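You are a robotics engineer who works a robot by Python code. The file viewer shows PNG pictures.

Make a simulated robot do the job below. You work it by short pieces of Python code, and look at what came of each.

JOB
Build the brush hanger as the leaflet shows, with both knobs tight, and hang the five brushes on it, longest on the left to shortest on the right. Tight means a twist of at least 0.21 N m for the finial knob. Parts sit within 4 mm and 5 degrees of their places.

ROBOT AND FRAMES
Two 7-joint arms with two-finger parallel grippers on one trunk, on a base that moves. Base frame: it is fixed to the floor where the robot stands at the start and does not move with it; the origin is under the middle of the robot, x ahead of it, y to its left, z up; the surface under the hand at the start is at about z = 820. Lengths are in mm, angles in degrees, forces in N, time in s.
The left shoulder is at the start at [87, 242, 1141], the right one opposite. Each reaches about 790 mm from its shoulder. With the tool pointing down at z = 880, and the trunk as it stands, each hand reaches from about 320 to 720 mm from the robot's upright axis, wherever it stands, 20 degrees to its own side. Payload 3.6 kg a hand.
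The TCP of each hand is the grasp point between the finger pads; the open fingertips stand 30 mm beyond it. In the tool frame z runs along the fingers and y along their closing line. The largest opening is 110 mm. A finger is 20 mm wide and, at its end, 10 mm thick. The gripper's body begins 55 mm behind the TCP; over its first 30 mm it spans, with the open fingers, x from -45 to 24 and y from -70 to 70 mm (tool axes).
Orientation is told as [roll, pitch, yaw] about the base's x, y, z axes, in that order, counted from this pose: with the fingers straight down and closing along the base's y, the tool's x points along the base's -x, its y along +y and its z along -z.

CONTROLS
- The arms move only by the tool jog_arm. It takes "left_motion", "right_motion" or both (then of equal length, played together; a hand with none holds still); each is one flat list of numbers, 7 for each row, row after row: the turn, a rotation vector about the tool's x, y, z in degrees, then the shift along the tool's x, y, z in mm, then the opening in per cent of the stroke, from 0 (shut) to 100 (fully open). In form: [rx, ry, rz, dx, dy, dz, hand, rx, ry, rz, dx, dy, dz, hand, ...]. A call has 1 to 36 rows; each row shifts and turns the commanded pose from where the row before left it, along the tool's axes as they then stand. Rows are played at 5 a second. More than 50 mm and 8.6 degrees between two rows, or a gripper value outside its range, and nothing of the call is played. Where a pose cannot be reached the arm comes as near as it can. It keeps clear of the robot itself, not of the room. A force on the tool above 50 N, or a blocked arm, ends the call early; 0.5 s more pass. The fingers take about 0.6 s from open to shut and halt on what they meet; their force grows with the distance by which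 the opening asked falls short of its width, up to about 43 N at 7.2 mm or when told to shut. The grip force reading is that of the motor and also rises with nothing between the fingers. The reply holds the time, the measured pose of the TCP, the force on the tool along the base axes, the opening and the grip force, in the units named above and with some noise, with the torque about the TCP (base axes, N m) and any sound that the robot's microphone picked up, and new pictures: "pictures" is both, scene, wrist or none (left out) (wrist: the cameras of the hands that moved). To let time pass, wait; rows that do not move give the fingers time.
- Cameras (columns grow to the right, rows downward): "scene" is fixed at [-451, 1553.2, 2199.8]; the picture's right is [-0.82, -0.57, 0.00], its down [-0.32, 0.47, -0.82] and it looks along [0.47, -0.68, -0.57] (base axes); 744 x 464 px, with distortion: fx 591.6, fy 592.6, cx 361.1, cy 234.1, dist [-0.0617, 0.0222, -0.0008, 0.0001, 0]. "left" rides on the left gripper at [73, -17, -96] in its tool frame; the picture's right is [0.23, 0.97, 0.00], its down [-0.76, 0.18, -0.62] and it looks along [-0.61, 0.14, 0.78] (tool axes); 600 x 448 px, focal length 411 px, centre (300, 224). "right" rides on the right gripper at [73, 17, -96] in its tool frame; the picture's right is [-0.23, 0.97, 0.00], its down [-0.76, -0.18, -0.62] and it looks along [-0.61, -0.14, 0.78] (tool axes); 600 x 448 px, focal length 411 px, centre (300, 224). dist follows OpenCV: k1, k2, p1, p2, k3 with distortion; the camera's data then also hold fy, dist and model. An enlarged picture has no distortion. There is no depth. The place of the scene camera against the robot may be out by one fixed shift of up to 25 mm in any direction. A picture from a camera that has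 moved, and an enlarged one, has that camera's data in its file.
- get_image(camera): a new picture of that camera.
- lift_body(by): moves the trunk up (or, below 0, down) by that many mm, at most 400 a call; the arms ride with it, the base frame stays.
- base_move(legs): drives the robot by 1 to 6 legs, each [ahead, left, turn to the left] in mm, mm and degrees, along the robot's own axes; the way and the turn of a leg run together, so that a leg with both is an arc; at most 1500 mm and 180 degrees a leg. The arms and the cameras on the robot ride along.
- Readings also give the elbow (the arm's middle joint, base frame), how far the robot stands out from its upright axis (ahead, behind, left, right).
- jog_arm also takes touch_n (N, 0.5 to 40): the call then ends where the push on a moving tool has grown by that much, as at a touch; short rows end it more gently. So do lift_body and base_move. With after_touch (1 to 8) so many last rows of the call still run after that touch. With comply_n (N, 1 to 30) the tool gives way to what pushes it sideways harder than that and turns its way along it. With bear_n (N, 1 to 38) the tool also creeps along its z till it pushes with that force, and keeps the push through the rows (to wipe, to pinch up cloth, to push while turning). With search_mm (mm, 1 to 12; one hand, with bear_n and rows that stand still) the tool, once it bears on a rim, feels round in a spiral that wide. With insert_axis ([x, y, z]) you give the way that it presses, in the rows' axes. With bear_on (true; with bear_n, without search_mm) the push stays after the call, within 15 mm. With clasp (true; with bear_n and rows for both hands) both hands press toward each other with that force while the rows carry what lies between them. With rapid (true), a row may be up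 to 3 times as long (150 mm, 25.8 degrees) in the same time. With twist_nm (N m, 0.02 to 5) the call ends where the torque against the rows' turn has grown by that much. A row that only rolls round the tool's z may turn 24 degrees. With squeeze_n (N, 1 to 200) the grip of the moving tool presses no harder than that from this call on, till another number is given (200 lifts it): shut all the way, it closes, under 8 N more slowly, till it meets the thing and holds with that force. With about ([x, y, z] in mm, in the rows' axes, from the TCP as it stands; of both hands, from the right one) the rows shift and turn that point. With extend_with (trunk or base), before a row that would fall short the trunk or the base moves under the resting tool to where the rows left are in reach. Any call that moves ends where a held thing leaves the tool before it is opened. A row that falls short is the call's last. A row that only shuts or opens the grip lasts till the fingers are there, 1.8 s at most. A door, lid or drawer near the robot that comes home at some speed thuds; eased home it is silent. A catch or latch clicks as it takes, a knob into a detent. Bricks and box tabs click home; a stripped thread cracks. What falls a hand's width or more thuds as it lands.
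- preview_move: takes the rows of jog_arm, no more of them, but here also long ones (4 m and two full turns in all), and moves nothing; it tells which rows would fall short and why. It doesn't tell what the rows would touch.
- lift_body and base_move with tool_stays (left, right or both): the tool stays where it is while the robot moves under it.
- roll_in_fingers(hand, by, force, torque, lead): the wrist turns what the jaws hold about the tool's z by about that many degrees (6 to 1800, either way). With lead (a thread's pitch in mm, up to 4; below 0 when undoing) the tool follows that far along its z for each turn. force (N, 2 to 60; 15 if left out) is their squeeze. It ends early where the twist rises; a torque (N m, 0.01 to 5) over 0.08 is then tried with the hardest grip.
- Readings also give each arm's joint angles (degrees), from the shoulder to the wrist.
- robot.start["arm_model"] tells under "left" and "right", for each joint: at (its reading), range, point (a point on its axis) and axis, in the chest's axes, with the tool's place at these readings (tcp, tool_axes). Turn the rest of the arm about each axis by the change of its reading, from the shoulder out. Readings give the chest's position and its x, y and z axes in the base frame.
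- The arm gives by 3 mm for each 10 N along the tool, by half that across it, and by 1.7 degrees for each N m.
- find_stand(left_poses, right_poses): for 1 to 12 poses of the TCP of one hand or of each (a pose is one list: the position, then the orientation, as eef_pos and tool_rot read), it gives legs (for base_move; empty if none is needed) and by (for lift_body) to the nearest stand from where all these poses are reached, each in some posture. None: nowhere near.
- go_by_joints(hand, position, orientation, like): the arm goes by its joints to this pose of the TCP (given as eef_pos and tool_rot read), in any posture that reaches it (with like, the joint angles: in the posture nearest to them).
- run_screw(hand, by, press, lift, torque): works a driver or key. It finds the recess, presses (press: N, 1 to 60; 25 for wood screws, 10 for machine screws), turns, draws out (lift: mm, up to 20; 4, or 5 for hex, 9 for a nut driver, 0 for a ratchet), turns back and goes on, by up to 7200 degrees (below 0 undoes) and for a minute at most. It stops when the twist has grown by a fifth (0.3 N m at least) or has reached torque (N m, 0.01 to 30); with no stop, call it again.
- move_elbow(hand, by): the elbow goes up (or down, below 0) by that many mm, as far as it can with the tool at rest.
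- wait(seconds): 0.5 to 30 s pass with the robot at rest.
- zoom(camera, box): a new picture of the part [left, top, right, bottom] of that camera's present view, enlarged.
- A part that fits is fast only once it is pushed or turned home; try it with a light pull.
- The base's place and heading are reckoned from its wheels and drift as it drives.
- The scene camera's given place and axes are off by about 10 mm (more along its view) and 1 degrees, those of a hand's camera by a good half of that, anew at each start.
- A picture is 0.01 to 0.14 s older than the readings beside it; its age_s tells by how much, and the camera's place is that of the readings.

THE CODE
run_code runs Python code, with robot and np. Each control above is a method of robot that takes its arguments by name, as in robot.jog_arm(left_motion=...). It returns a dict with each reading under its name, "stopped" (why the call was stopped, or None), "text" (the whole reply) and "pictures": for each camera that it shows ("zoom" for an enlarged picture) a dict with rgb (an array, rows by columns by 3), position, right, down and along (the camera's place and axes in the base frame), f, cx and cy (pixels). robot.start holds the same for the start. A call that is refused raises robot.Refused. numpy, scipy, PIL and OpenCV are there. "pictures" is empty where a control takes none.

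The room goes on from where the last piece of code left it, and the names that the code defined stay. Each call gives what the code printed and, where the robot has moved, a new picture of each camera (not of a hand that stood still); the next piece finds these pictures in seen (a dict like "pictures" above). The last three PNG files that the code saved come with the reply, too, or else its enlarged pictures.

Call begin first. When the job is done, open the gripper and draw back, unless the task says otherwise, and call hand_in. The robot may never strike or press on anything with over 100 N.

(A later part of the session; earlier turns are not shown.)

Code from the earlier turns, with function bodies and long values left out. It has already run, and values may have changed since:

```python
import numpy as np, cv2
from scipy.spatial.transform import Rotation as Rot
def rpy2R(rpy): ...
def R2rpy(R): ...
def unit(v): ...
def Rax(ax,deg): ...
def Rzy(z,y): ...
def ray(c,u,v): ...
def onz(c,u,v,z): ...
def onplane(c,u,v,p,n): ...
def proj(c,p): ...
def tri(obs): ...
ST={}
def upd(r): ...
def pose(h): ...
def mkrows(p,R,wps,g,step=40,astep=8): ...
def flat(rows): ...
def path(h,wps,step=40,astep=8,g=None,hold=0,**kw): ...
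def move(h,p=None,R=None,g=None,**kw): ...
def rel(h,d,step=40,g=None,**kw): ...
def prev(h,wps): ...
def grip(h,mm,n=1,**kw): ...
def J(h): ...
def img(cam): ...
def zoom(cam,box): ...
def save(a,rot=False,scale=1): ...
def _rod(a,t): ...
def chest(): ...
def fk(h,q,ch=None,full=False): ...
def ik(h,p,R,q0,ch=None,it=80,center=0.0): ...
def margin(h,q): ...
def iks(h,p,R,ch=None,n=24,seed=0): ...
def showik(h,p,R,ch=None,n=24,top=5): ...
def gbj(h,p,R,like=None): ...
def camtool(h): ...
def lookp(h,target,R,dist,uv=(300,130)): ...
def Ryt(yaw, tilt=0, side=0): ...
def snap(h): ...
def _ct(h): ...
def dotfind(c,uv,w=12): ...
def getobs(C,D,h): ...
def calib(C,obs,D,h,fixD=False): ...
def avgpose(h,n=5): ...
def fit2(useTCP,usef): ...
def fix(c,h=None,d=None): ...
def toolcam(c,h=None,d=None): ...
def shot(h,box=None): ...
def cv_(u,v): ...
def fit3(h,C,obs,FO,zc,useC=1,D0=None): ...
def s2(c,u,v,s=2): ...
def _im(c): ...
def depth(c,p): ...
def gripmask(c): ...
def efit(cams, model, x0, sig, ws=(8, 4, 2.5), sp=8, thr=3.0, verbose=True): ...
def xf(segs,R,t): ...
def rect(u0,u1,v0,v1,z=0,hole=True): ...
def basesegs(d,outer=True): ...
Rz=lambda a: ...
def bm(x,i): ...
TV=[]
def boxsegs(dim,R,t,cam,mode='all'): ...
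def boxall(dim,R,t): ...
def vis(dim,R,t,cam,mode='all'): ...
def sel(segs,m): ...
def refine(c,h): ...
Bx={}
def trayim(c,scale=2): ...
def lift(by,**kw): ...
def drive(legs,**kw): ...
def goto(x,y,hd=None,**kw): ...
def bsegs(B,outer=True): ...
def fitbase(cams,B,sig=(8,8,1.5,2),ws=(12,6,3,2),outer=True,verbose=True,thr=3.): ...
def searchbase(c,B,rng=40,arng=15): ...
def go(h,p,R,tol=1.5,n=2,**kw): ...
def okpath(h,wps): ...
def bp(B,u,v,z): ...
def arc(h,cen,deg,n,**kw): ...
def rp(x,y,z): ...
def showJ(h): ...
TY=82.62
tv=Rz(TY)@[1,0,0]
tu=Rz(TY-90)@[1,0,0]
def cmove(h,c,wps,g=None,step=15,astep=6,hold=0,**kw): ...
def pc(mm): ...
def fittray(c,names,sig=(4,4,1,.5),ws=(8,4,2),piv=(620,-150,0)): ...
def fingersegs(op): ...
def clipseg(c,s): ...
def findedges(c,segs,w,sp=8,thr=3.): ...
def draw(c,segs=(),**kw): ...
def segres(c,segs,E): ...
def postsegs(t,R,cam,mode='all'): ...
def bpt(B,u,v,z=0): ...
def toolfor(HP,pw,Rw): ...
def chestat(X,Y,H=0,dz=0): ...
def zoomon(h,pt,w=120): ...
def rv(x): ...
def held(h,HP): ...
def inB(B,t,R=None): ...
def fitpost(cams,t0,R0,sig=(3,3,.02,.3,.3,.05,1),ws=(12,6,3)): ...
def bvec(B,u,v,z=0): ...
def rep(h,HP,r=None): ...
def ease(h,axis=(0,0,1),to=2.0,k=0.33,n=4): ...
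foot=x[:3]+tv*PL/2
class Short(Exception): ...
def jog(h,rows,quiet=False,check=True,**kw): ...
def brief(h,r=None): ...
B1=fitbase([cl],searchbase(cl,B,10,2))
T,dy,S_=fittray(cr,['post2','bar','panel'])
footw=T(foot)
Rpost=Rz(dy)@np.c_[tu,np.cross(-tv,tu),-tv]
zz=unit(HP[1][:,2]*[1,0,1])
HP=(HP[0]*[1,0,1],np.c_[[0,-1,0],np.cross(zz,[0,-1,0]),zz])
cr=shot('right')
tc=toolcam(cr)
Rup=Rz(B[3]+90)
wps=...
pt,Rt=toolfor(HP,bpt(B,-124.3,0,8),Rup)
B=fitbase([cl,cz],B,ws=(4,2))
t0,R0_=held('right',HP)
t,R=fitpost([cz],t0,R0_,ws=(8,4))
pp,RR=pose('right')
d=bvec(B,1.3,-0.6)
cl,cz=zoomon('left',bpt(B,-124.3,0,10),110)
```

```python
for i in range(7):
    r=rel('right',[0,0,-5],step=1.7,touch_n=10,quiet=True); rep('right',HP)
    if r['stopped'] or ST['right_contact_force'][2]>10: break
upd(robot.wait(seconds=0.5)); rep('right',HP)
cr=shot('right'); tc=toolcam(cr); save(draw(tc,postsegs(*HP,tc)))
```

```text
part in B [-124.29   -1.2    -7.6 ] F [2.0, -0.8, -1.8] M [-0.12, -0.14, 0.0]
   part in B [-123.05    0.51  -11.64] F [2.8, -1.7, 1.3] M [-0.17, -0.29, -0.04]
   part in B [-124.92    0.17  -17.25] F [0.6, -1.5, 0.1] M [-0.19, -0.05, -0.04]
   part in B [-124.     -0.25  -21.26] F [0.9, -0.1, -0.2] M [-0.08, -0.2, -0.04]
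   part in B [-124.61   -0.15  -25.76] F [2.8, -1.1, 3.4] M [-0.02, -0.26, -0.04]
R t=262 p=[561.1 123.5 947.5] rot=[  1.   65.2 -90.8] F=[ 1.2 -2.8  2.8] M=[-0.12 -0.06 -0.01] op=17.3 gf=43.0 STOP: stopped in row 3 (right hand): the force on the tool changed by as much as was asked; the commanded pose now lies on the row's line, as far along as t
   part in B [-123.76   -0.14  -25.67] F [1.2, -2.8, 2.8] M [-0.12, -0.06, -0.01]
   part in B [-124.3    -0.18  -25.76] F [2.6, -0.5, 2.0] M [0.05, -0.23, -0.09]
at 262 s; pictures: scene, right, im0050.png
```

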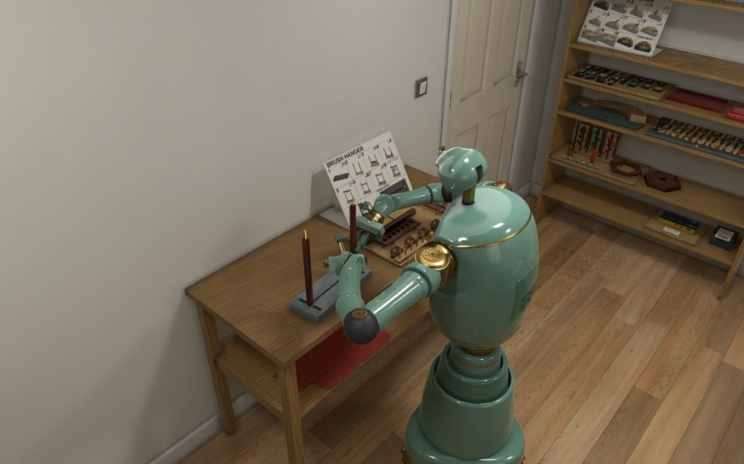

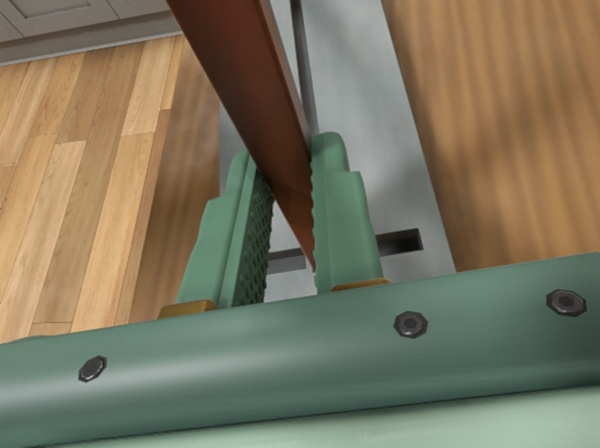

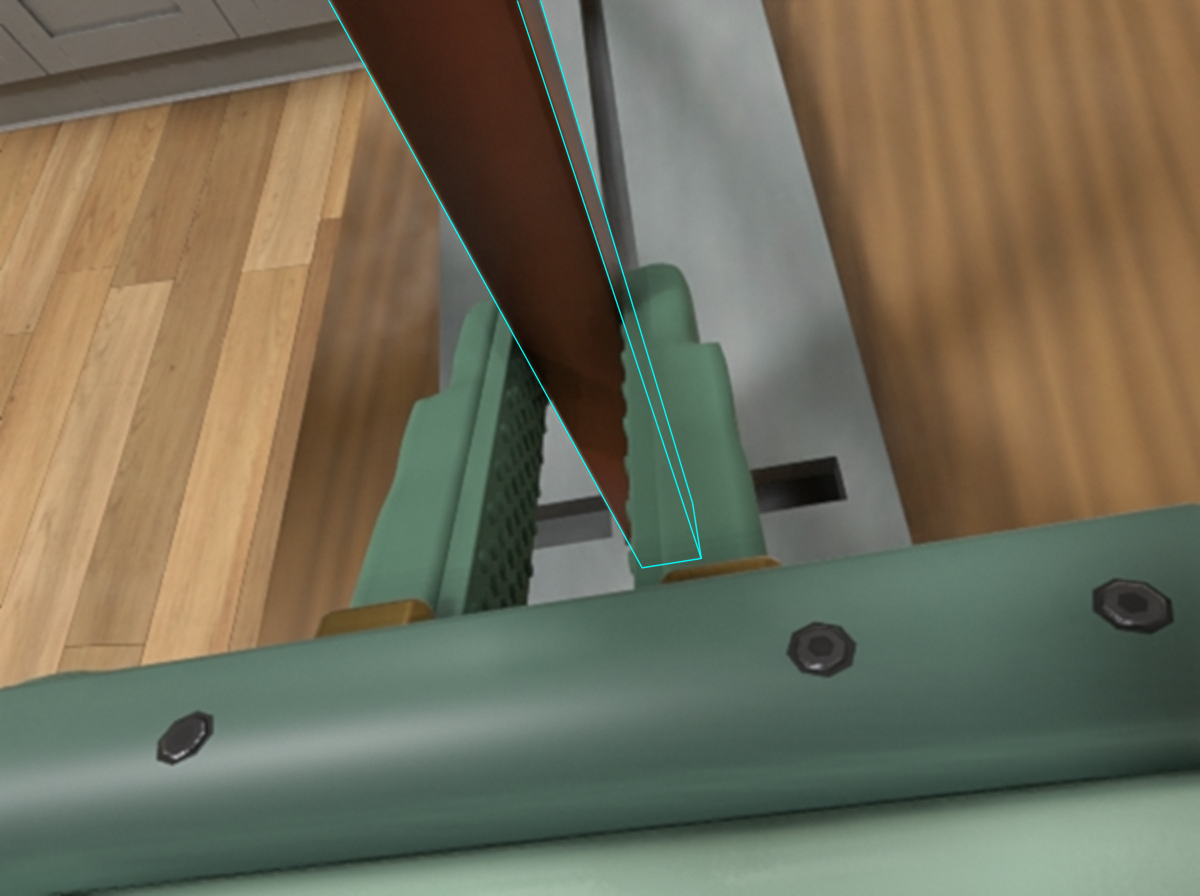

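```python
grip('right',40,n=2)
pp,RR=pose('right'); path('right',[(pp-bvec(B,60,0,-10),RR),([540,-60,1060],RR)],step=25)
src=r'''
def _boxpts(x0,x1,y0,y1,z0,z1,s=12):
    g=np.stack(np.meshgrid(*[np.linspace(a,b,max(2,int((b-a)/s)+1)) for a,b in((x0,x1),(y0,y1),(z0,z1))],indexing='ij'),-1)
    m=np.zeros(g.shape[:3],bool); m[[0,-1]]=1; m[:,[0,-1]]=1; m[:,:,[0,-1]]=1
    return g[m]
def handpts(h,op):
    sy=1 if h=='right' else -1; w=max(55,op/2+18)
    out={'body':(np.r_[_boxpts(-45,24,-55,55,-85,-55),_boxpts(-12,12,-w,w,-80,-45),_boxpts(-45,35,-42,42,-120,-85)],0),
     'cam':(np.array([[80,17*sy,-104.],[73,17*sy,-96],[55,12*sy,-120]]),26),
     'wrist':(np.array([[0,0,z] for z in(-130,-160,-190.)]),48),
     'fing':(np.concatenate([_boxpts(-10,10,*sorted((s*op/2,s*(op/2+10.5))),2,30,7) for s in(-1,1)]+[_boxpts(-11,11,*sorted((s*op/2,s*(op/2+15))),-50,2,9) for s in(-1,1)]),0)}
    return out
def armpts(h,q,ch=None,op=60,pR=None):
    p,R,pts,_=fk(h,q,ch,True)
    if pR is not None: p,R=pR
    o={k:(v@R.T+p,r) for k,(v,r) in handpts(h,op).items()}
    o['fore']=(np.linspace(pts[3],pts[5],12),52); o['upper']=(np.linspace(pts[1],pts[3],10),60)
    return o
def dbox(P,dim,R,t):
    q=np.abs((P-t)@R)-np.array(dim)/2
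    return np.linalg.norm(np.maximum(q,0),axis=1)+np.minimum(q.max(1),0)
EXTRA={}
def obstacles():
    Rb=Rz(B[3]); Rt_=Rz(TY)
    o={'table':([1300,550,60],Rz(83.3),np.array([682,-33,790.])),'slab':([318,123,32],Rb,bpt(B,0,0,-16)),
       'postL':([18,18,312],Rb,bpt(B,124.3,0,156)),'postR':([18,18,312],Rb,bpt(B,-124.3,0,156)),
       'leaflet':([430,6,300],Rt_@Rax([1,0,0],28),np.array([785,-298,952.])),
       'pegs':([190,25,62],Rt_,np.array([462,-88,851.]))}
    o.update(EXTRA); return {k:v for k,v in o.items() if v is not None}
def clear(A,skip=()):
    res=[]
    for n,ob in obstacles().items():
        for k,(P,r) in A.items():
            if (k,n) in skip or k in skip or n in skip: continue
            res.append((round(float(dbox(P,*ob).min()-r)),k,n))
    return sorted(res)
def armarm(A1,A2):
    res=[]
    for k,(P,r) in A1.items():
        for k2,(P2,r2) in A2.items():
            res.append((round(float(np.linalg.norm(P[:,None]-P2[None],axis=2).min()-r-r2)),k,k2))
    return sorted(res)
def nowarm(h): return armpts(h,J(h),op=ST[h+'_opening'],pR=pose(h))
def other(h): return 'left' if h=='right' else 'right'
def simpath(h,wps,op=None,ch=None,q0=None,start=None,skip=(),oth=True,top=3):
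    q=J(h) if q0 is None else np.array(q0,float); p,R=start or pose(h); op=ST[h+'_opening'] if op is None else op
    rows=mkrows(p,R,wps,0,30,8); best={}; A2=nowarm(other(h)) if oth else None; mm=999; emax=0
    for r in rows:
        p=p+R@r[3:6]; R=R@Rot.from_rotvec(np.radians(r[:3])).as_matrix()
        q,e=ik(h,p,R,q,ch,center=0.15); emax=max(emax,e); mm=min(mm,margin(h,q))
        A=armpts(h,q,ch,op,(p,R))
        for d,k,n in clear(A,skip)[:4]+([(d,k,'other '+k2) for d,k,k2 in armarm(A,A2)[:1]] if oth else []): best[(k,n)]=min(best.get((k,n),999),d)
    print('sim',h,'err %.3f'%emax,'margin %.0f'%mm,'q',np.round(q),sorted((d,*k) for k,d in best.items())[:top]); return q
def simjoint(h,q1,op=None):
    q0=J(h); op=ST[h+'_opening'] if op is None else op; best={}; A2=nowarm(other(h)); ps=[]
    for f in np.linspace(0,1,30):
        q=q0+(np.array(q1)-q0)*f; A=armpts(h,q,None,op); ps.append(fk(h,q)[0])
        for d,k,n in clear(A)[:3]+[(d,k,'other '+k2) for d,k,k2 in armarm(A,A2)[:1]]: best[(k,n)]=min(best.get((k,n),999),d)
    print('simjoint',sorted((d,*k) for k,d in best.items())[:4],np.min(ps,0),np.max(ps,0))
def status():
    for h in('left','right'): brief(h); showJ(h); print('   clear',clear(nowarm(h))[:3])
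    print('   arms',armarm(nowarm('left'),nowarm('right'))[:2],'robot',ST['robot x, y, heading'],ST['chest position'])
'''
exec(src); open('/workdir/h14.py','w').write(src)
status()
print('left options'); showik('left',rp(400,150,1100),Ryt(180,0))
print('right options'); showik('right',[540,-230,1050],Ryt(TY,0)); print(); showik('right',[540,-230,1050],Ryt(TY-180,0))
```

```text
R t=264 p=[559.7 125.2 947.3] rot=[ -0.1  64.5 -91.5] F=[ 0.6 -0.2  0.5] M=[-0.06 -0.03  0.02] op=40.1 gf=0.1 
R t=266 p=[ 540.3  -59.4 1059.2] rot=[  0.   64.6 -91.4] F=[ 0.4 -0.9 -0.5] M=[0.01 0.   0.  ] op=40.1 gf=0.1 
L t=266 p=[ 489.1  305.5 1014.5] rot=[  0.6  58.1 132.5] F=[-0.2  0.1  0.5] M=[-0.01  0.   -0.02] op=110.1 gf=0.1 
   J left [ 105.3   90.4 -101.1  144.    82.   -33.3 -158.1] elbow [189.2, 640.2, 1137.0]
   clear [(39, 'fing', 'postL'), (40, 'body', 'postL'), (70, 'cam', 'postL')]
R t=266 p=[ 540.3  -59.4 1059.2] rot=[  0.   64.6 -91.4] F=[ 0.4 -0.9 -0.5] M=[0.01 0.   0.  ] op=40.1 gf=0.1 
   J right [ 77.   60.1 -60.  110.6 -68.4  66.  -70.9] elbow [318.8, -411.4, 1082.0]
   clear [(158, 'fing', 'pegs'), (161, 'body', 'pegs'), (169, 'fing', 'postR')]
   arms [(275, 'fing', 'fing'), (323, 'body', 'fing')] robot [70.6, 86.4, -0.6] [137.3, 88.3, 1145.3]
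left options
   [ 128.   40.  -93.  118. -102.  115.   40.] m 26 elbow [ 389.  508. 1259.] wrist [ 472.  232. 1290.]
   [ 127.   41.  -92.  118.  154. -116.  -63.] m 10 elbow [ 390.  508. 1256.] wrist [ 472.  232. 1290.]
   [-35. 142.  68. 118. 153. -98. -78.] m 5 elbow [ 358.  497. 1316.] wrist [ 472.  232. 1290.]
   [-32. 144.  64. 118. -83.  94.  41.] m 3 elbow [ 350.  492. 1330.] wrist [ 472.  232. 1290.]
   [ 170.   20. -144.  118.  -52.   70.   29.] m 0 elbow [ 288.  419. 1413.] wrist [ 472.  232. 1290.]
right options
   [ 123.   60. -101.  107. -116.  117.  103.] m 37 elbow [ 318. -412. 1206.] wrist [ 540. -230. 1240.]
   [ 121.   61.  -97.  107.  143. -120.    3.] m 21 elbow [ 320. -413. 1199.] wrist [ 540. -230. 1240.]
   [-32. 127.  46. 107. 144. -96. -14.] m 20 elbow [ 304. -393. 1278.] wrist [ 540. -230. 1240.]
   [-27. 130.  38. 107. -89.  90. 108.] m 17 elbow [ 301. -382. 1297.] wrist [ 540. -230. 1240.]
   [ 154.  -23.  143.  107. -116.  -71. -111.] m 0 elbow [ 350.  -50. 1363.] wrist [ 540. -230. 1240.]

   [ 124.   60. -101.  107. -116.  117.  -77.] m 37 elbow [ 318. -412. 1207.] wrist [ 540. -230. 1240.]
   [-27. 130.  39. 107. -89.  91. -72.] m 17 elbow [ 301. -383. 1296.] wrist [ 540. -230. 1240.]
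   [-22. 135.  29. 107. 148. -83. 155.] m 12 elbow [ 298. -364. 1324.] wrist [ 540. -230. 1240.]
   [ 100.   60.  -71.  107.  147. -138. -163.] m 9 elbow [ 333. -411. 1150.] wrist [ 540. -230. 1240.]
   [ 155.  -21.  146.  107.   23.   69. -147.] m 1 elbow [ 346.  -59. 1370.] wrist [ 540. -230. 1240.]
at 266 s; pictures: scene, right
```

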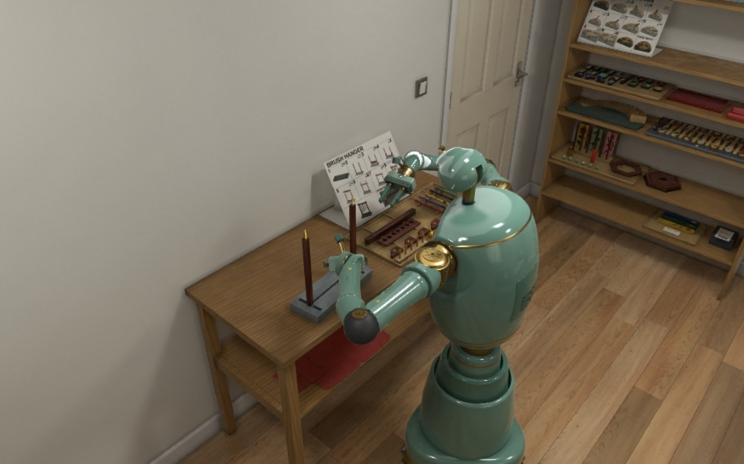

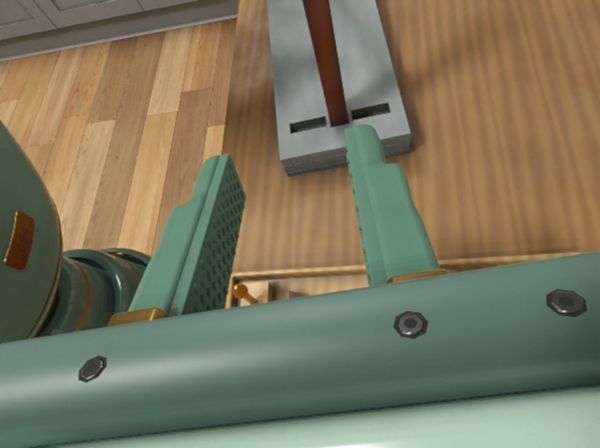

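```python
goto(-120,60)
goto(-120,0)
status()
qL=iks('left',rp(470,200,1100),Ryt(-90,0)); 
for q in qL[:4]: print(np.round(q)); simjoint('left',q)
qR=iks('right',rp(520,-250,1080),Ryt(TY,0))
for q in qR[:3]: print(np.round(q)); simjoint('right',q)
```

```text
drive [-117.7, 63.5, -0.6] None t 268.3
drive [-120.1, 0.9, -0.8] None t 269.6
L t=270 p=[ 299.1  217.2 1014.3] rot=[  0.4  57.9 132.5] F=[-0.4  0.5 -0.8] M=[ 0.01 -0.01 -0.02] op=110.1 gf=0.0 
   J left [ 105.3   90.5 -101.1  144.    82.   -33.3 -158.1] elbow [-1.9, 552.4, 1135.4]
   clear [(186, 'fing', 'table'), (198, 'fing', 'slab'), (202, 'fing', 'postR')]
R t=270 p=[ 351.4 -147.9 1059.1] rot=[  0.1  64.9 -91.1] F=[ 0.7 -0.6  0.2] M=[-0.01  0.   -0.04] op=40.1 gf=0.1 
   J right [ 76.6  60.3 -59.9 110.7 -68.1  65.7 -71.2] elbow [128.6, -501.9, 1083.0]
   clear [(167, 'body', 'pegs'), (167, 'fing', 'pegs'), (215, 'wrist', 'pegs')]
   arms [(275, 'fing', 'fing'), (323, 'body', 'fing')] robot [-120.1, 0.9, -0.8] [-53.1, -1.7, 1145.0]
[ 124.   44.  -93.  104. -112.  122.  110.]
simjoint [(130, 'body', 'postR'), (133, 'fing', 'postR'), (157, 'cam', 'postR'), (167, 'wrist', 'postR')] [ 265.11   97.74 1015.54] [ 352.65  216.46 1179.12]
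[ 128.   43.  -98.  104.  151. -118.   11.]
simjoint [(130, 'body', 'postR'), (133, 'fing', 'postR'), (154, 'fing', 'table'), (167, 'wrist', 'postR')] [ 296.65  194.32 1003.79] [ 353.48  222.64 1100.  ]
[ -38.  140.   63.  104.  152. -103.   -2.]
simjoint [(130, 'body', 'postR'), (133, 'fing', 'postR'), (144, 'fing', 'postL'), (158, 'body', 'postL')] [ 296.65  194.32 1007.73] [ 359.58  439.35 1117.92]
[-34. 142.  57. 104. -87.  98. 114.]
simjoint [(130, 'body', 'postR'), (133, 'fing', 'postR'), (156, 'fing', 'postL'), (167, 'wrist', 'postR')] [ 296.65  194.32 1015.54] [ 353.83  325.21 1186.26]
[ 127.   45. -104.   94. -110.  115.  106.]
simjoint [(127, 'fing', 'pegs'), (160, 'body', 'pegs'), (174, 'fing', 'table'), (215, 'wrist', 'pegs')] [ 349.47 -256.34 1036.06] [ 396.36 -148.33 1080.  ]
[ 122.   46.  -97.   94.  147. -120.    6.]
simjoint [(159, 'fing', 'pegs'), (167, 'body', 'pegs'), (212, 'fing', 'table'), (215, 'wrist', 'pegs')] [ 349.47 -256.34 1058.59] [ 554.28 -123.83 1213.18]
[ -42.  138.   60.   94.  149. -103.   -7.]
simjoint [(167, 'body', 'pegs'), (167, 'fing', 'pegs'), (215, 'wrist', 'pegs'), (230, 'fing', 'table')] [ 349.47 -541.21 1058.59] [ 469.19 -148.72 1213.96]
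at 270 s; pictures: scene, right, left
```

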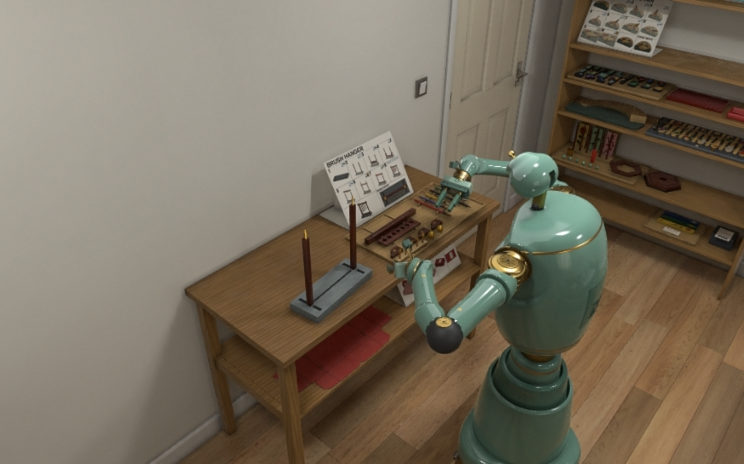

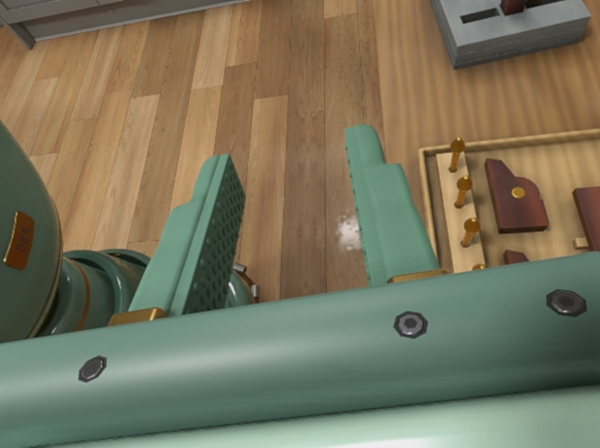

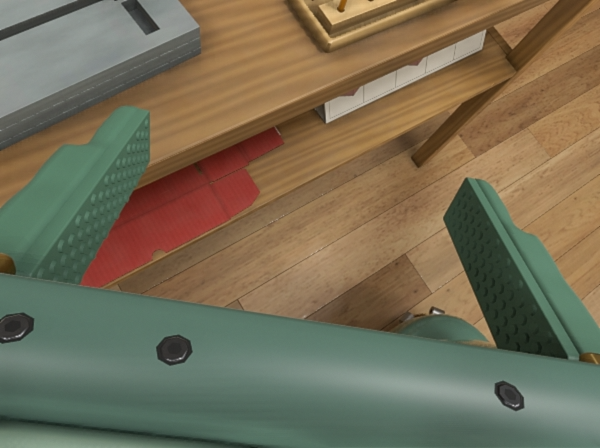

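```python
gbj('left',rp(470,200,1100),Ryt(-90,0),qL[1])
gbj('right',rp(520,-250,1080),Ryt(TY,0),qR[1])
status()
ch=chestat(-10,0)
px=Bx['panel']; pgA=px[:3]-tv*45; pgA[2]=860; RA=Ryt(TY,0)
q=ik('right',pgA,RA,J('right'),ch,center=.3)[0]; print(np.round(q))
# panel frame: x along its length (+tv), z towards its top edge, y = z cross x
Rpan=np.c_[tv,np.cross(tu,tv),tu]; HA=(RA.T@(np.r_[px[:2],837]-pgA),RA.T@Rpan)
for yawp,lean,pos in [(90,0,[520,-20,1010]),(120,0,[500,-20,1010]),(135,0,[480,-20,1010]),(180,0,[480,-20,1010])]:
    Rw=Rz(yawp); pA,RA2=toolfor(HA,np.array(pos),Rw); print('yaw',yawp,pA,R2rpy(RA2))
    qa=simpath('right',[(pgA+[0,0,120],RA),(pA,RA2)],ch=ch,q0=q,start=(pgA,RA),oth=False,skip=('fing',))
    RB=Rz(yawp-90)@Ryt(-90,8); pB=np.array(pos)+[0,0,26+8]
    qb,e=ik('left',pB,RB,J('left'),ch,center=.3); print('  left',np.round(qb),e,armarm(armpts('left',qb,ch,30),armpts('right',qa,ch,52))[:3],clear(armpts('left',qb,ch,30))[:2])
RB=Rz(B[3]-90)@Ryt(-90,8); qb,e=ik('left',bpt(B,0,0,50),RB,J('left'),ch,center=.3); print(np.round(qb),e,clear(armpts('left',qb,ch,10))[:4])
```

```text
L t=273 p=[ 353.1  194.7 1100.2] rot=[  0.    0.  -90.4] F=[ 0.6 -0.8 -0.2] M=[0. 0. 0.] op=110.1 gf=0.1 
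   J [ 129.1   43.4  -98.5  104.6  152.  -117.6   10.6]
R t=278 p=[ 396.8 -255.6 1080.4] rot=[-0.1 -0.1 82.8] F=[ 0.2 -1.2 -0.1] M=[ 0.01  0.03 -0.01] op=40.1 gf=0.1 
   J [ 122.9   46.3  -97.5   94.9  146.7 -119.8    6.2]
L t=278 p=[ 352.9  194.7 1100.4] rot=[ -0.1   0.  -89.8] F=[ 0.5 -0.5  0.5] M=[-0.02 -0.02  0.01] op=110.1 gf=0.1 
   J left [ 128.1   43.4  -97.8  104.7  151.6 -117.9   11.4] elbow [190.5, 434.9, 1249.3]
   clear [(130, 'body', 'postR'), (133, 'fing', 'postR'), (166, 'wrist', 'postR')]
R t=278 p=[ 396.8 -255.6 1080.4] rot=[-0.1 -0.1 82.8] F=[ 0.2 -1.2 -0.1] M=[ 0.01  0.03 -0.01] op=40.1 gf=0.1 
   J right [ 122.9   46.3  -97.5   94.9  146.7 -119.8    6.2] elbow [183.1, -448.9, 1226.9]
   clear [(182, 'fing', 'pegs'), (230, 'fing', 'table'), (253, 'body', 'pegs')]
   arms [(350, 'fore', 'fore'), (353, 'fore', 'wrist')] robot [-120.1, 1.2, -0.8] [-51.4, -0.4, 1144.9]
[  86.   37.  -84.   84.  111. -104.   -3.]
yaw 90 [ 497.  -65. 1010.] [-90.   0.  90.]
sim right err 0.000 margin 13 q [  59.   25.  -78.  128.    2. -115.   22.] [(66, 'body', 'pegs'), (85, 'upper', 'table'), (93, 'cam', 'pegs')]
  left [ 114.   -1.  -92.   66.  144. -126.   21.] 3.3720791916185537e-06 [(22, 'fing', 'fing'), (29, 'body', 'body'), (39, 'body', 'fing')] [(80, 'fore', 'postR'), (83, 'cam', 'postR')]
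yaw 120 [ 502.58  -70.47 1010.  ] [-90.   0. 120.]
sim right err 0.000 margin 10 q [ 53.  44. -67. 131.  -8. -56.  -1.] [(66, 'body', 'pegs'), (85, 'cam', 'pegs'), (90, 'wrist', 'pegs')]
  left [ 114.    0.  -92.   69.  149. -126.   53.] 3.71390539137399e-06 [(22, 'fing', 'fing'), (29, 'body', 'body'), (39, 'body', 'fing')] [(81, 'fore', 'postR'), (120, 'body', 'postR')]
yaw 135 [ 495.56  -68.08 1010.  ] [-90.   0. 135.]
sim right err 0.000 margin 12 q [ 46.  47. -55. 128.   3. -29. -25.] [(66, 'body', 'pegs'), (85, 'wrist', 'pegs'), (86, 'cam', 'pegs')]
  left [ 115.    2.  -92.   74.  150. -123.   70.] 3.293901444746046e-06 [(22, 'fing', 'fing'), (29, 'body', 'body'), (39, 'body', 'fing')] [(85, 'fore', 'postR'), (120, 'body', 'postR')]
yaw 180 [ 525.  -43. 1010.] [-90.   0. 180.]
sim right err 0.000 margin 30 q [  42.    7.  -10.   90.  127.  -97. -120.] [(56, 'fore', 'pegs'), (60, 'fore', 'table'), (66, 'body', 'pegs')]
  left [ 114.    5.  -91.   75.  150. -118.  111.] 2.9344720010361188e-06 [(22, 'fing', 'fing'), (29, 'body', 'body'), (39, 'body', 'fing')] [(73, 'fore', 'postR'), (107, 'body', 'postR')]
[  94.   40.  -89.   82.  116. -112.  -13.] 5.930277834591965e-07 [(19, 'fing', 'slab'), (25, 'cam', 'postL'), (37, 'fore', 'postR'), (41, 'wrist', 'postR')]
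at 278 s; pictures: scene, right, left
```

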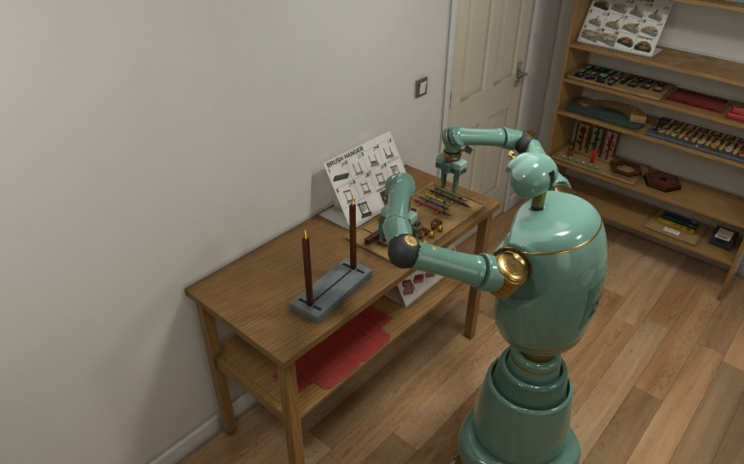

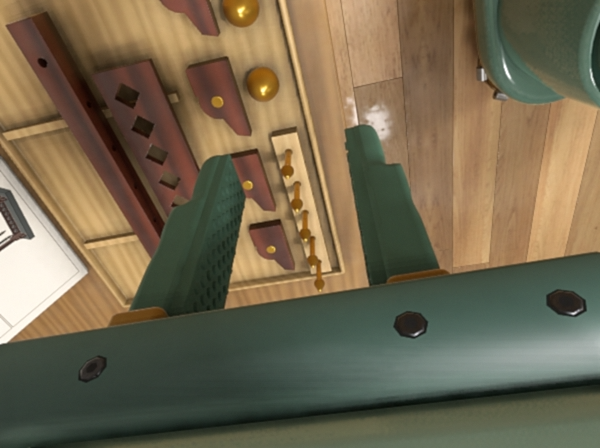

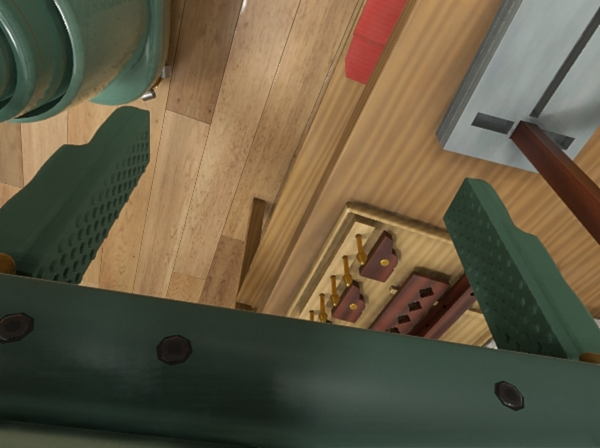

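```python
move('left',rp(410,230,1100),Ryt(-90,0),g=pc(30),quiet=True)
goto(-10,0)
px=Bx['panel']; pc0=px[:3].copy(); pc0[2]=841
RA=Ryt(TY,0); pp=pc0-tu*12+tv*(-5)+[0,0,30]
wps=[(pp+[0,0,90],RA)]; simpath('right',wps)
path('right',wps,g=pc(70),hold=2)
cr=shot('right'); T,dy,S_=fittray(cr,['bar','panel']); save(draw(cr,S_))
```

```text
drive [-9.1, -3.1, -1.0] None t 280.8
sim right err 0.000 margin 21 q [ 101.   32.  -89.   87.  127. -111.    8.] [(71, 'fing', 'pegs'), (111, 'fing', 'table'), (127, 'body', 'pegs')]
R t=282 p=[ 544.8 -170.3  965.1] rot=[ 0.  -0.1 82.7] F=[ 0.9 -0.6  0.4] M=[0.03 0.02 0.02] op=70.3 gf=0.1 
fit [-0.08  2.08 -2.04  0.01] n [138] med 0.24 sd [0.14 0.38 0.33 0.06]
at 282 s; pictures: scene, right, left, im0051.png
```

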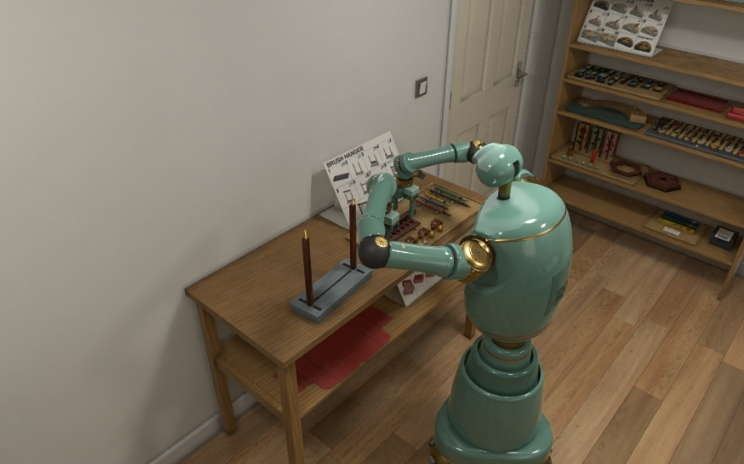

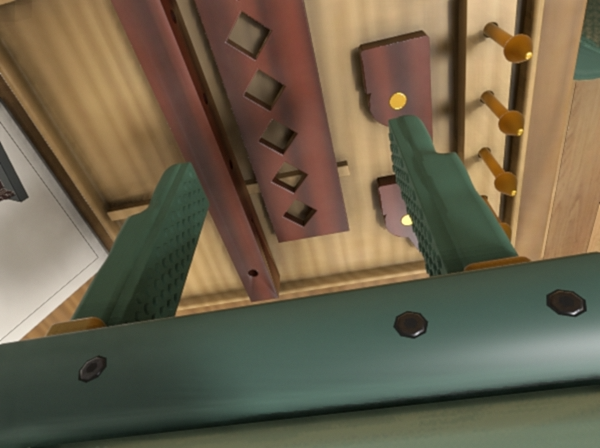

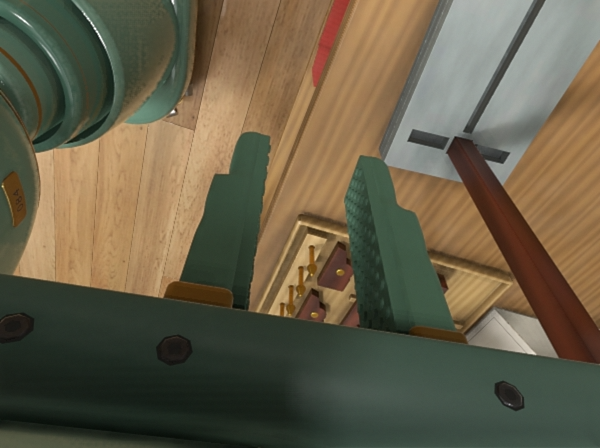

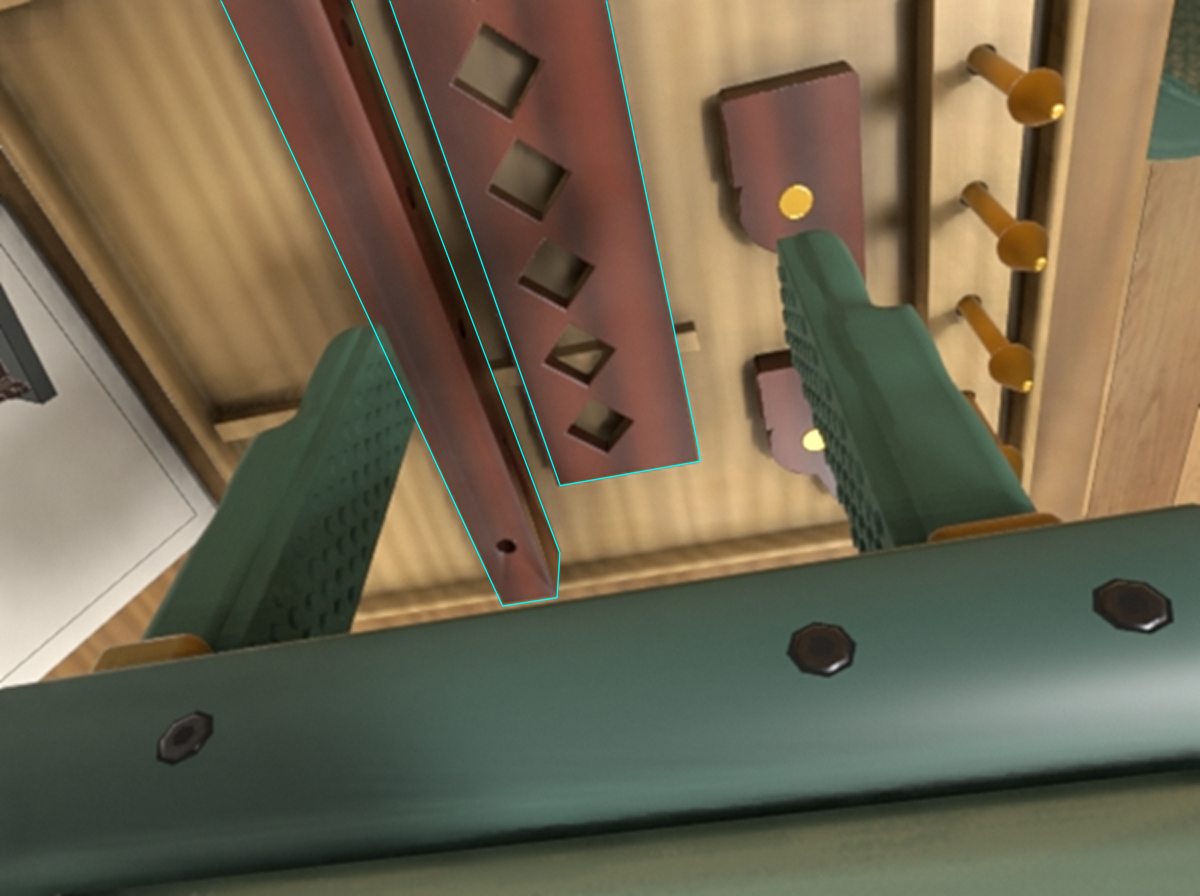

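```python
ppT=T(pp)
cmove('right',cr,[(ppT+[0,0,12],RA)],g=0,step=20,hold=3)
r=rel('right',[0,0,-18],step=1.5,touch_n=2.5)
rel('right',[0,0,-1.0],quiet=True)
rel('right',-tu*7.5,step=1.5,hold=1)
rel('right',[0,0,70],step=20)
rel('right',-tv*40+tu*12,g=pc(58),hold=3)
cr=shot('right'); T,dy,S_=fittray(cr,['bar'],sig=(3,1,1,.3))
def fitbox(cams,dim,R0,t0,sig,ws=(8,4,2),mode='sil',verbose=True):
    V=[vis(dim,R0,t0,c,mode) for c in cams]
    mod=lambda x,i: sel(boxall(dim,rv(x[3:6])@R0,t0+x[:3]),V[i])
    x=efit(cams,mod,np.zeros(6),sig,ws,verbose=verbose); return t0+x[:3],rv(x[3:6])@R0
PD=[218.8,51.7,8]
tp_,Rp_=fitbox([cr],PD,Rz(TY),T(np.r_[px[:2],837]-tu*7),(4,4,.7,0,0,2),ws=(12,6,3)); print((tp_-T(px[:3]))@tu,(tp_-T(px[:3]))@tv)
save(draw(cr,S_+boxsegs(PD,Rp_,tp_,cr)))
```

```text
R t=284 p=[ 546.9 -172.8  879.8] rot=[ 0.1 -0.1 82.7] F=[-1.   0.4  0.2] M=[ 0.   -0.01  0.01] op=0.0 gf=33.1 
R t=286 p=[ 549.1 -172.4  870.5] rot=[ 0.1  0.  82.7] F=[-0.7 -0.5  1.8] M=[-0.03 -0.01 -0.01] op=0.0 gf=33.1 STOP: stopped in row 8 (right hand): the force on the tool changed by as much as was asked; the commanded pose now lies on the row's line, as far along as t
R t=288 p=[ 541.5 -171.6  870.3] rot=[ 0.   0.  82.7] F=[0.9 0.2 1.8] M=[-0.05 -0.03  0.03] op=0.0 gf=33.6 
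R t=289 p=[ 539.8 -172.3  938.5] rot=[ 0.1 -0.1 82.7] F=[0.1 0.3 0.6] M=[-0.02 -0.01  0.02] op=0.0 gf=33.7 
R t=290 p=[ 546.  -211.6  936.8] rot=[ 0.2 -0.1 82.6] F=[-1.1 -0.4  0.6] M=[ 0.01  0.01 -0.02] op=58.1 gf=0.0 
fit [-1.18  0.02 -1.24  0.02] n [69] med 0.12 sd [0.27 1.   0.58 0.06]
fit [-0.87 -9.05  1.07  0.    0.   -0.31] n [82] med 0.16 sd [0.11 0.49 0.36 0.06]
-6.697396351133755 -9.087385337658981
at 290 s; pictures: scene, right, im0052.png
```

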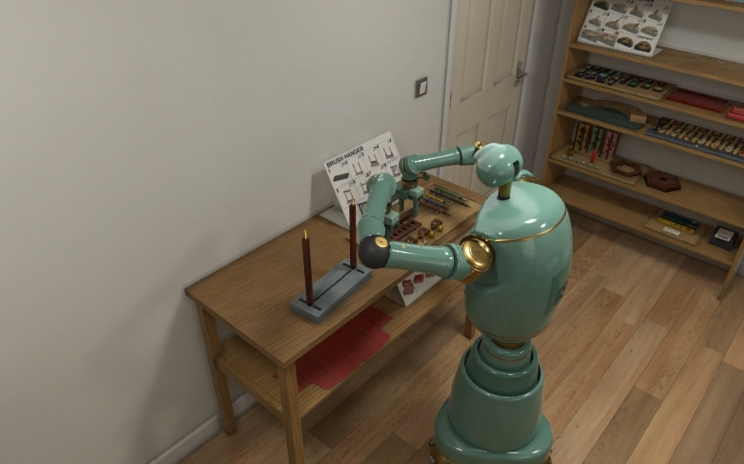

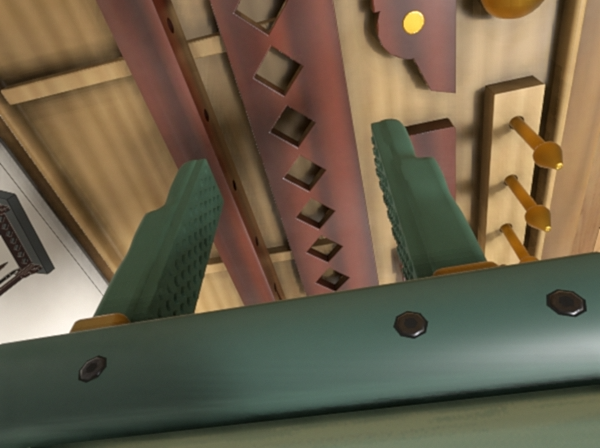

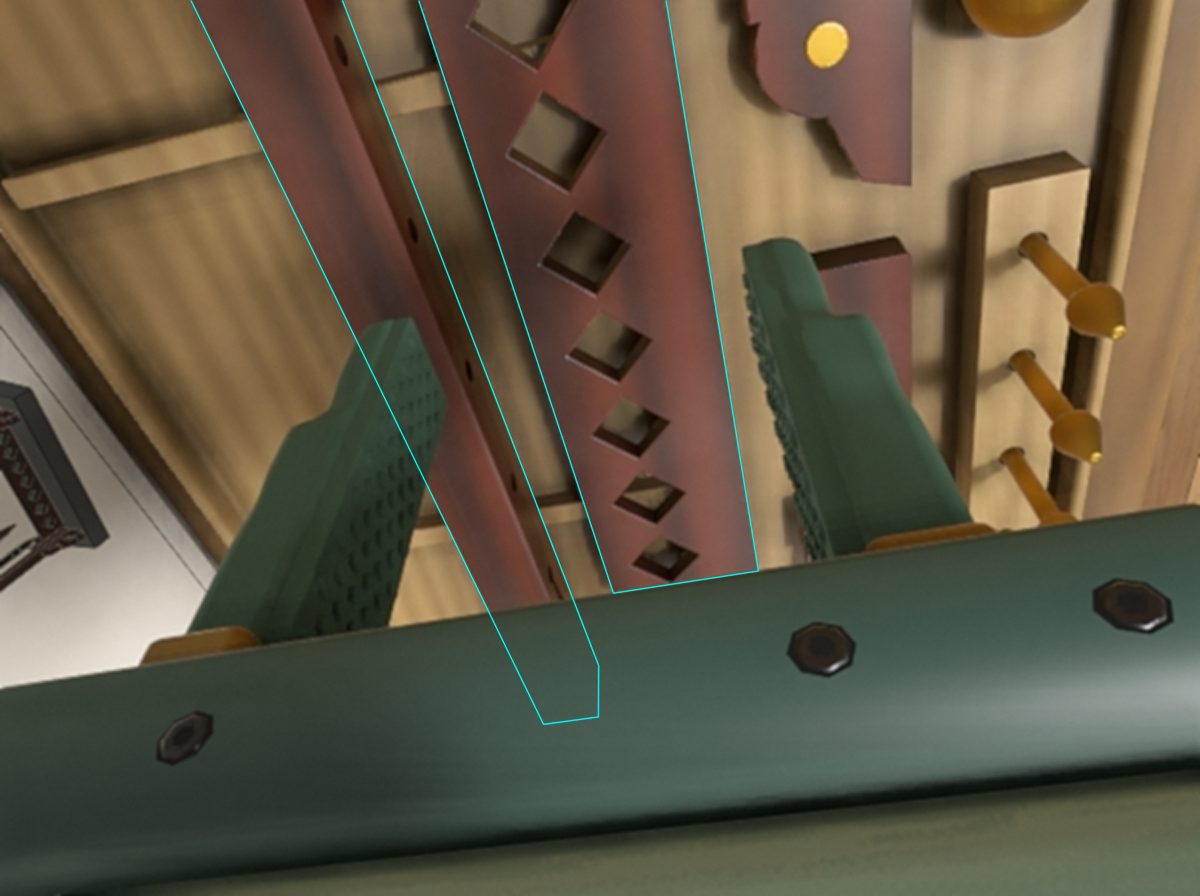

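```python
def diamonds(sp,hd,zc,y):
    S_=[]
    for k in range(-3,4):
        P=np.array([[k*sp-hd,y,zc],[k*sp,y,zc+hd],[k*sp+hd,y,zc],[k*sp,y,zc-hd]])
        S_+=[(P[i],P[(i+1)%4]) for i in range(4)]
    return S_
def prect(y,L=218.8,H=51.7):
    P=np.array([[-L/2,y,-H/2],[L/2,y,-H/2],[L/2,y,H/2],[-L/2,y,H/2]]); return [(P[i],P[(i+1)%4]) for i in range(4)]
Rpan=np.c_[tv,np.cross(tu,tv),tu]; sy=np.sign(Rpan[2,1])
cc=TV[0][1]
xd=efit([cc],lambda x,i:xf(diamonds(x[3],x[4],x[5],4*sy)+prect(4*sy,x[6],x[7]),Rz(x[2])@Rpan,np.r_[x[:2],837]),[559,-169.2,0,29,11.5,5,219,51.7],[2,2,.5,1,1,2,1,1],ws=(10,5,2))
DI=xd[3:6]
def pansegs(t,R,cam,L=218.8):
    s=np.sign((cam['position']-t)@R[:,1])*4
    return xf(diamonds(*DI,s)+prect(s),R,t)
def fitpan(cams,t0,R0,sig,ws=(8,4,2),verbose=True):
    x=efit(cams,lambda x,i:pansegs(t0+R0@x[:3],R0@rv(x[3:6]),cams[i]),np.zeros(6),sig,ws,verbose=verbose); return t0+R0@x[:3],R0@rv(x[3:6])
tp_,Rp_=fitpan([cr],T(np.r_[px[:2],837.5]-tu*6.7),Rpan,(3,.7,2,0,1,0))
pgA=tp_-Rp_[:,0]*45; pgA[2]=tp_[2]+24.5; RA=Rzy([0,0,-1],-Rp_[:,2])
r=cmove('right',cr,[(pgA+[0,0,35],RA)],step=15,hold=2)
cr=shot('right'); tp_,Rp_=fitpan([cr],tp_,Rp_,(2,.7,2,0,1,0)); pgA=tp_-Rp_[:,0]*45; pgA[2]=tp_[2]+24.5; print(pgA-cr['tp'])
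r=cmove('right',cr,[(pgA+[0,0,28],RA),(pgA,RA)],step=4,touch_n=4)
if not r['stopped']:
    grip('right',0,n=2); rel('right',[0,0,40],step=8,touch_n=8); rel('right',[0,0,80],step=25,hold=2)
cr=shot('right'); tc=toolcam(cr)
HA=(np.array([-45,0,24.5]),RA.T@Rp_); HA=fitpan([tc],*HA,(2,2,1,1,.3,2)); print(HA); save(draw(tc,pansegs(*HA,tc)))
```

```text
fit [ 559.31 -169.85   -0.01   29.08   11.61    4.83  219.65   52.17] n [222] med 0.32 sd [0.05 0.07 0.04 0.04 0.09 0.1  0.19 0.09]
fit [ 0.4   0.68  0.03  0.   -0.29  0.  ] n [143] med 0.22 sd [0.18 0.27 0.06 0.06]
R t=291 p=[ 547.4 -212.7  898.9] rot=[ 0.   0.3 82.1] F=[0.4 0.  0.1] M=[ 0.    0.02 -0.03] op=58.1 gf=0.1 
fit [-0.04 -0.12  0.09  0.    0.02  0.  ] n [134] med 0.30 sd [0.13 0.21 0.06 0.06]
[ -1.34   0.41 -37.76]
R t=294 p=[ 545.8 -212.   861.6] rot=[-0.2  0.  82.4] F=[-0.7  0.2 -0.1] M=[0.05 0.01 0.04] op=58.1 gf=0.0 
R t=295 p=[ 546.2 -213.4  862. ] rot=[-0.1  0.1 82.5] F=[1.3 0.5 0.2] M=[-0.05 -0.01 -0.04] op=50.8 gf=43.2 
R t=297 p=[ 545.8 -212.8  899.9] rot=[-0.1  0.1 82.4] F=[ 0.  -1.2 -0.7] M=[-0.08 -0.04  0.02] op=50.8 gf=42.6 
R t=298 p=[ 545.7 -214.8  981.2] rot=[-0.1  0.1 82.4] F=[ 0.  -0.2 -1.1] M=[-0.01  0.02  0.  ] op=50.8 gf=42.7 
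fit [ 0.48  0.57 -0.22 -0.14  0.19  0.1 ] n [122] med 0.24 sd [0.11 0.22 0.09 0.53 0.07 0.17]
(array([-45.48,   0.22,  23.93]), array([[-1.,  0., -0.],
       [ 0.,  0., -1.],
       [-0., -1., -0.]]))
at 298 s; pictures: scene, right, im0053.png
```

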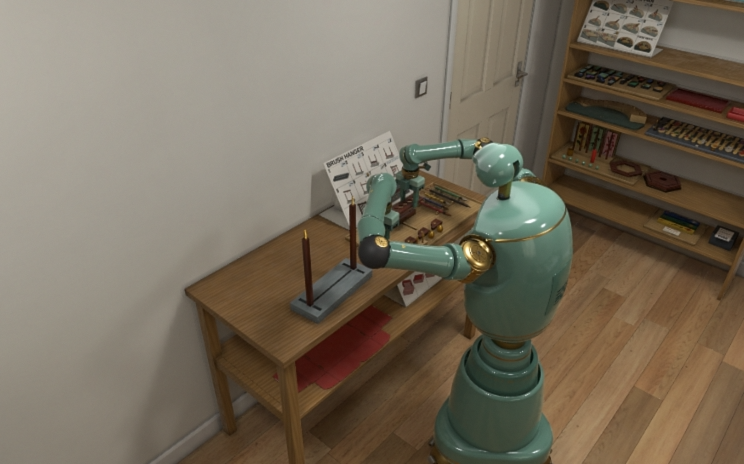

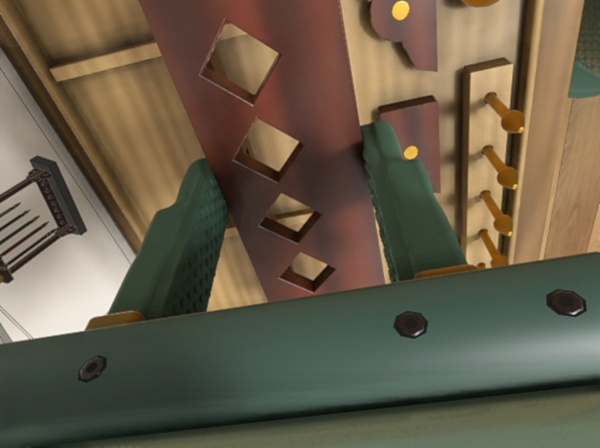

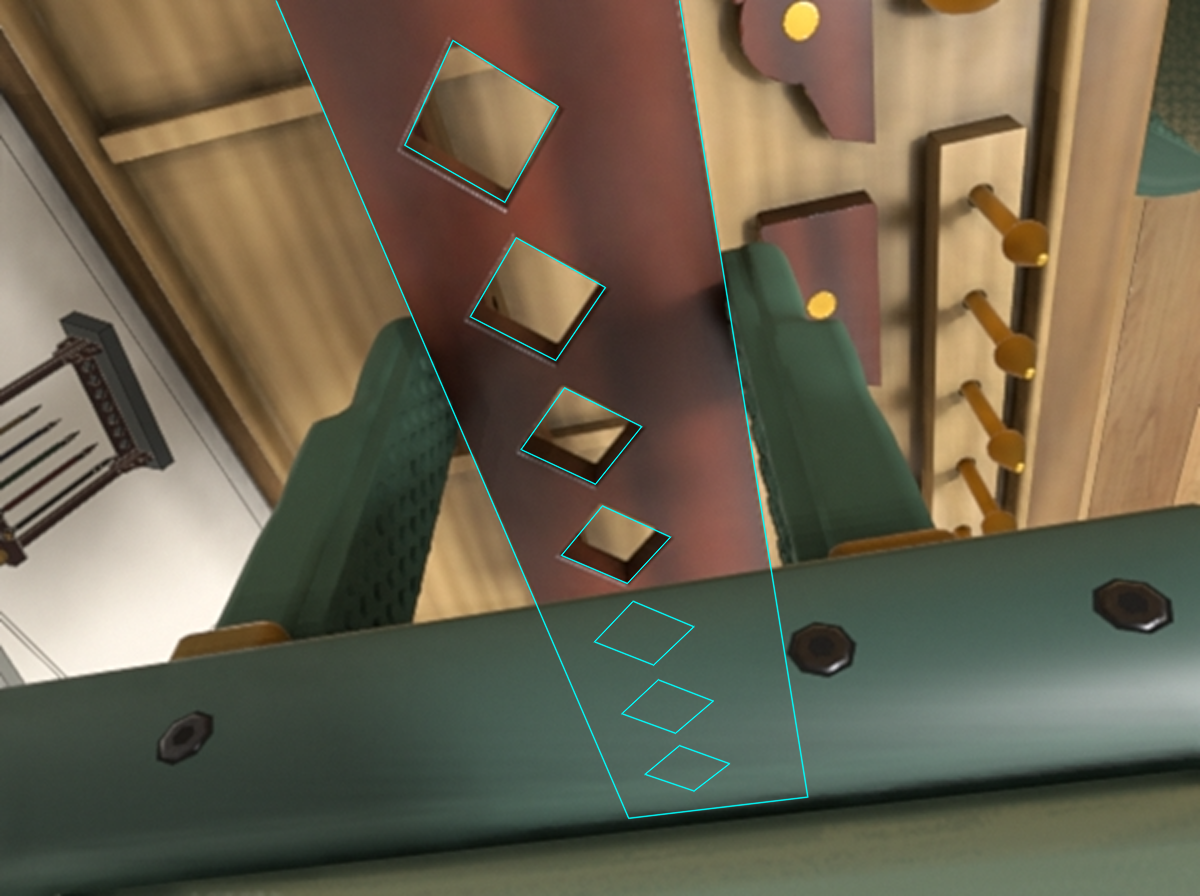

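```python
pos=np.array([520,-40,1015.]); Rw=Rz(90); pA,RA2=toolfor(HA,pos,Rw)
wps=[([540,-190,1030],RA),(pA,RA2)]; simpath('right',wps); path('right',wps,step=30,astep=6,hold=2); showJ('right')
RBp=Rz(-90)@Ryt(-90,13)   # left tool in the panel frame
tipP=np.array([14.5,0,25.85-25]); HBt=(tipP-RBp[:,2]*30,RBp)
t,R=held('right',HA); pB,RB=t+R@HBt[0],R@HBt[1]
wps=[([410,40,1130],RB),(pB+[0,0,70],RB)]; simpath('left',wps+[(pB,RB)],top=5); path('left',wps,hold=2); status()
cl=shot('left'); t,R=held('right',HA); t1,R1=fitpan([cl],t,R,(2,2,2,.5,.5,.5)); save(draw(cl,pansegs(t1,R1,cl)))
```

```text
sim right err 0.000 margin 11 q [  63.   29.  -81.  130.    5. -116.   26.] [(78, 'body', 'pegs'), (93, 'fing', 'pegs'), (97, 'cam', 'pegs')]
R t=304 p=[ 495.6  -85.  1015.3] rot=[-89.6  -0.5  89.9] F=[ 1.  -0.7  0.3] M=[-0.03  0.01  0.  ] op=50.8 gf=42.5 
   J right [  95.6   24.9 -112.8  130.1   37.3 -137.6   69.3] elbow [365.6, -355.9, 1105.1]
sim left err 0.019 margin 0 q [ 115.   -6.  -95.   60.  148. -131.   23.] [(23, 'body', 'other body'), (33, 'fing', 'other fing'), (40, 'fing', 'other body'), (92, 'body', 'postR'), (94, 'fore', 'postR')]
Traceback (most recent call last):
  File "code66", line 7, in <module>
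    wps=[([410,40,1130],RB),(pB+[0,0,70],RB)]; simpath('left',wps+[(pB,RB)],top=5); path('left',wps,hold=2); status()
                                                                                    ~~~~^^^^^^^^^^^^^^^^^^^
Short: left hand would fall short: row 5 (row 5: joint 5 at its end (1 is at the shoulder); short by 10.0 mm and 1.0 degrees; another posture of the arm reaches the last pose; with extend_with the robot looks for a place from which the rows are in reach)
at 303 s; pictures: scene, right
```

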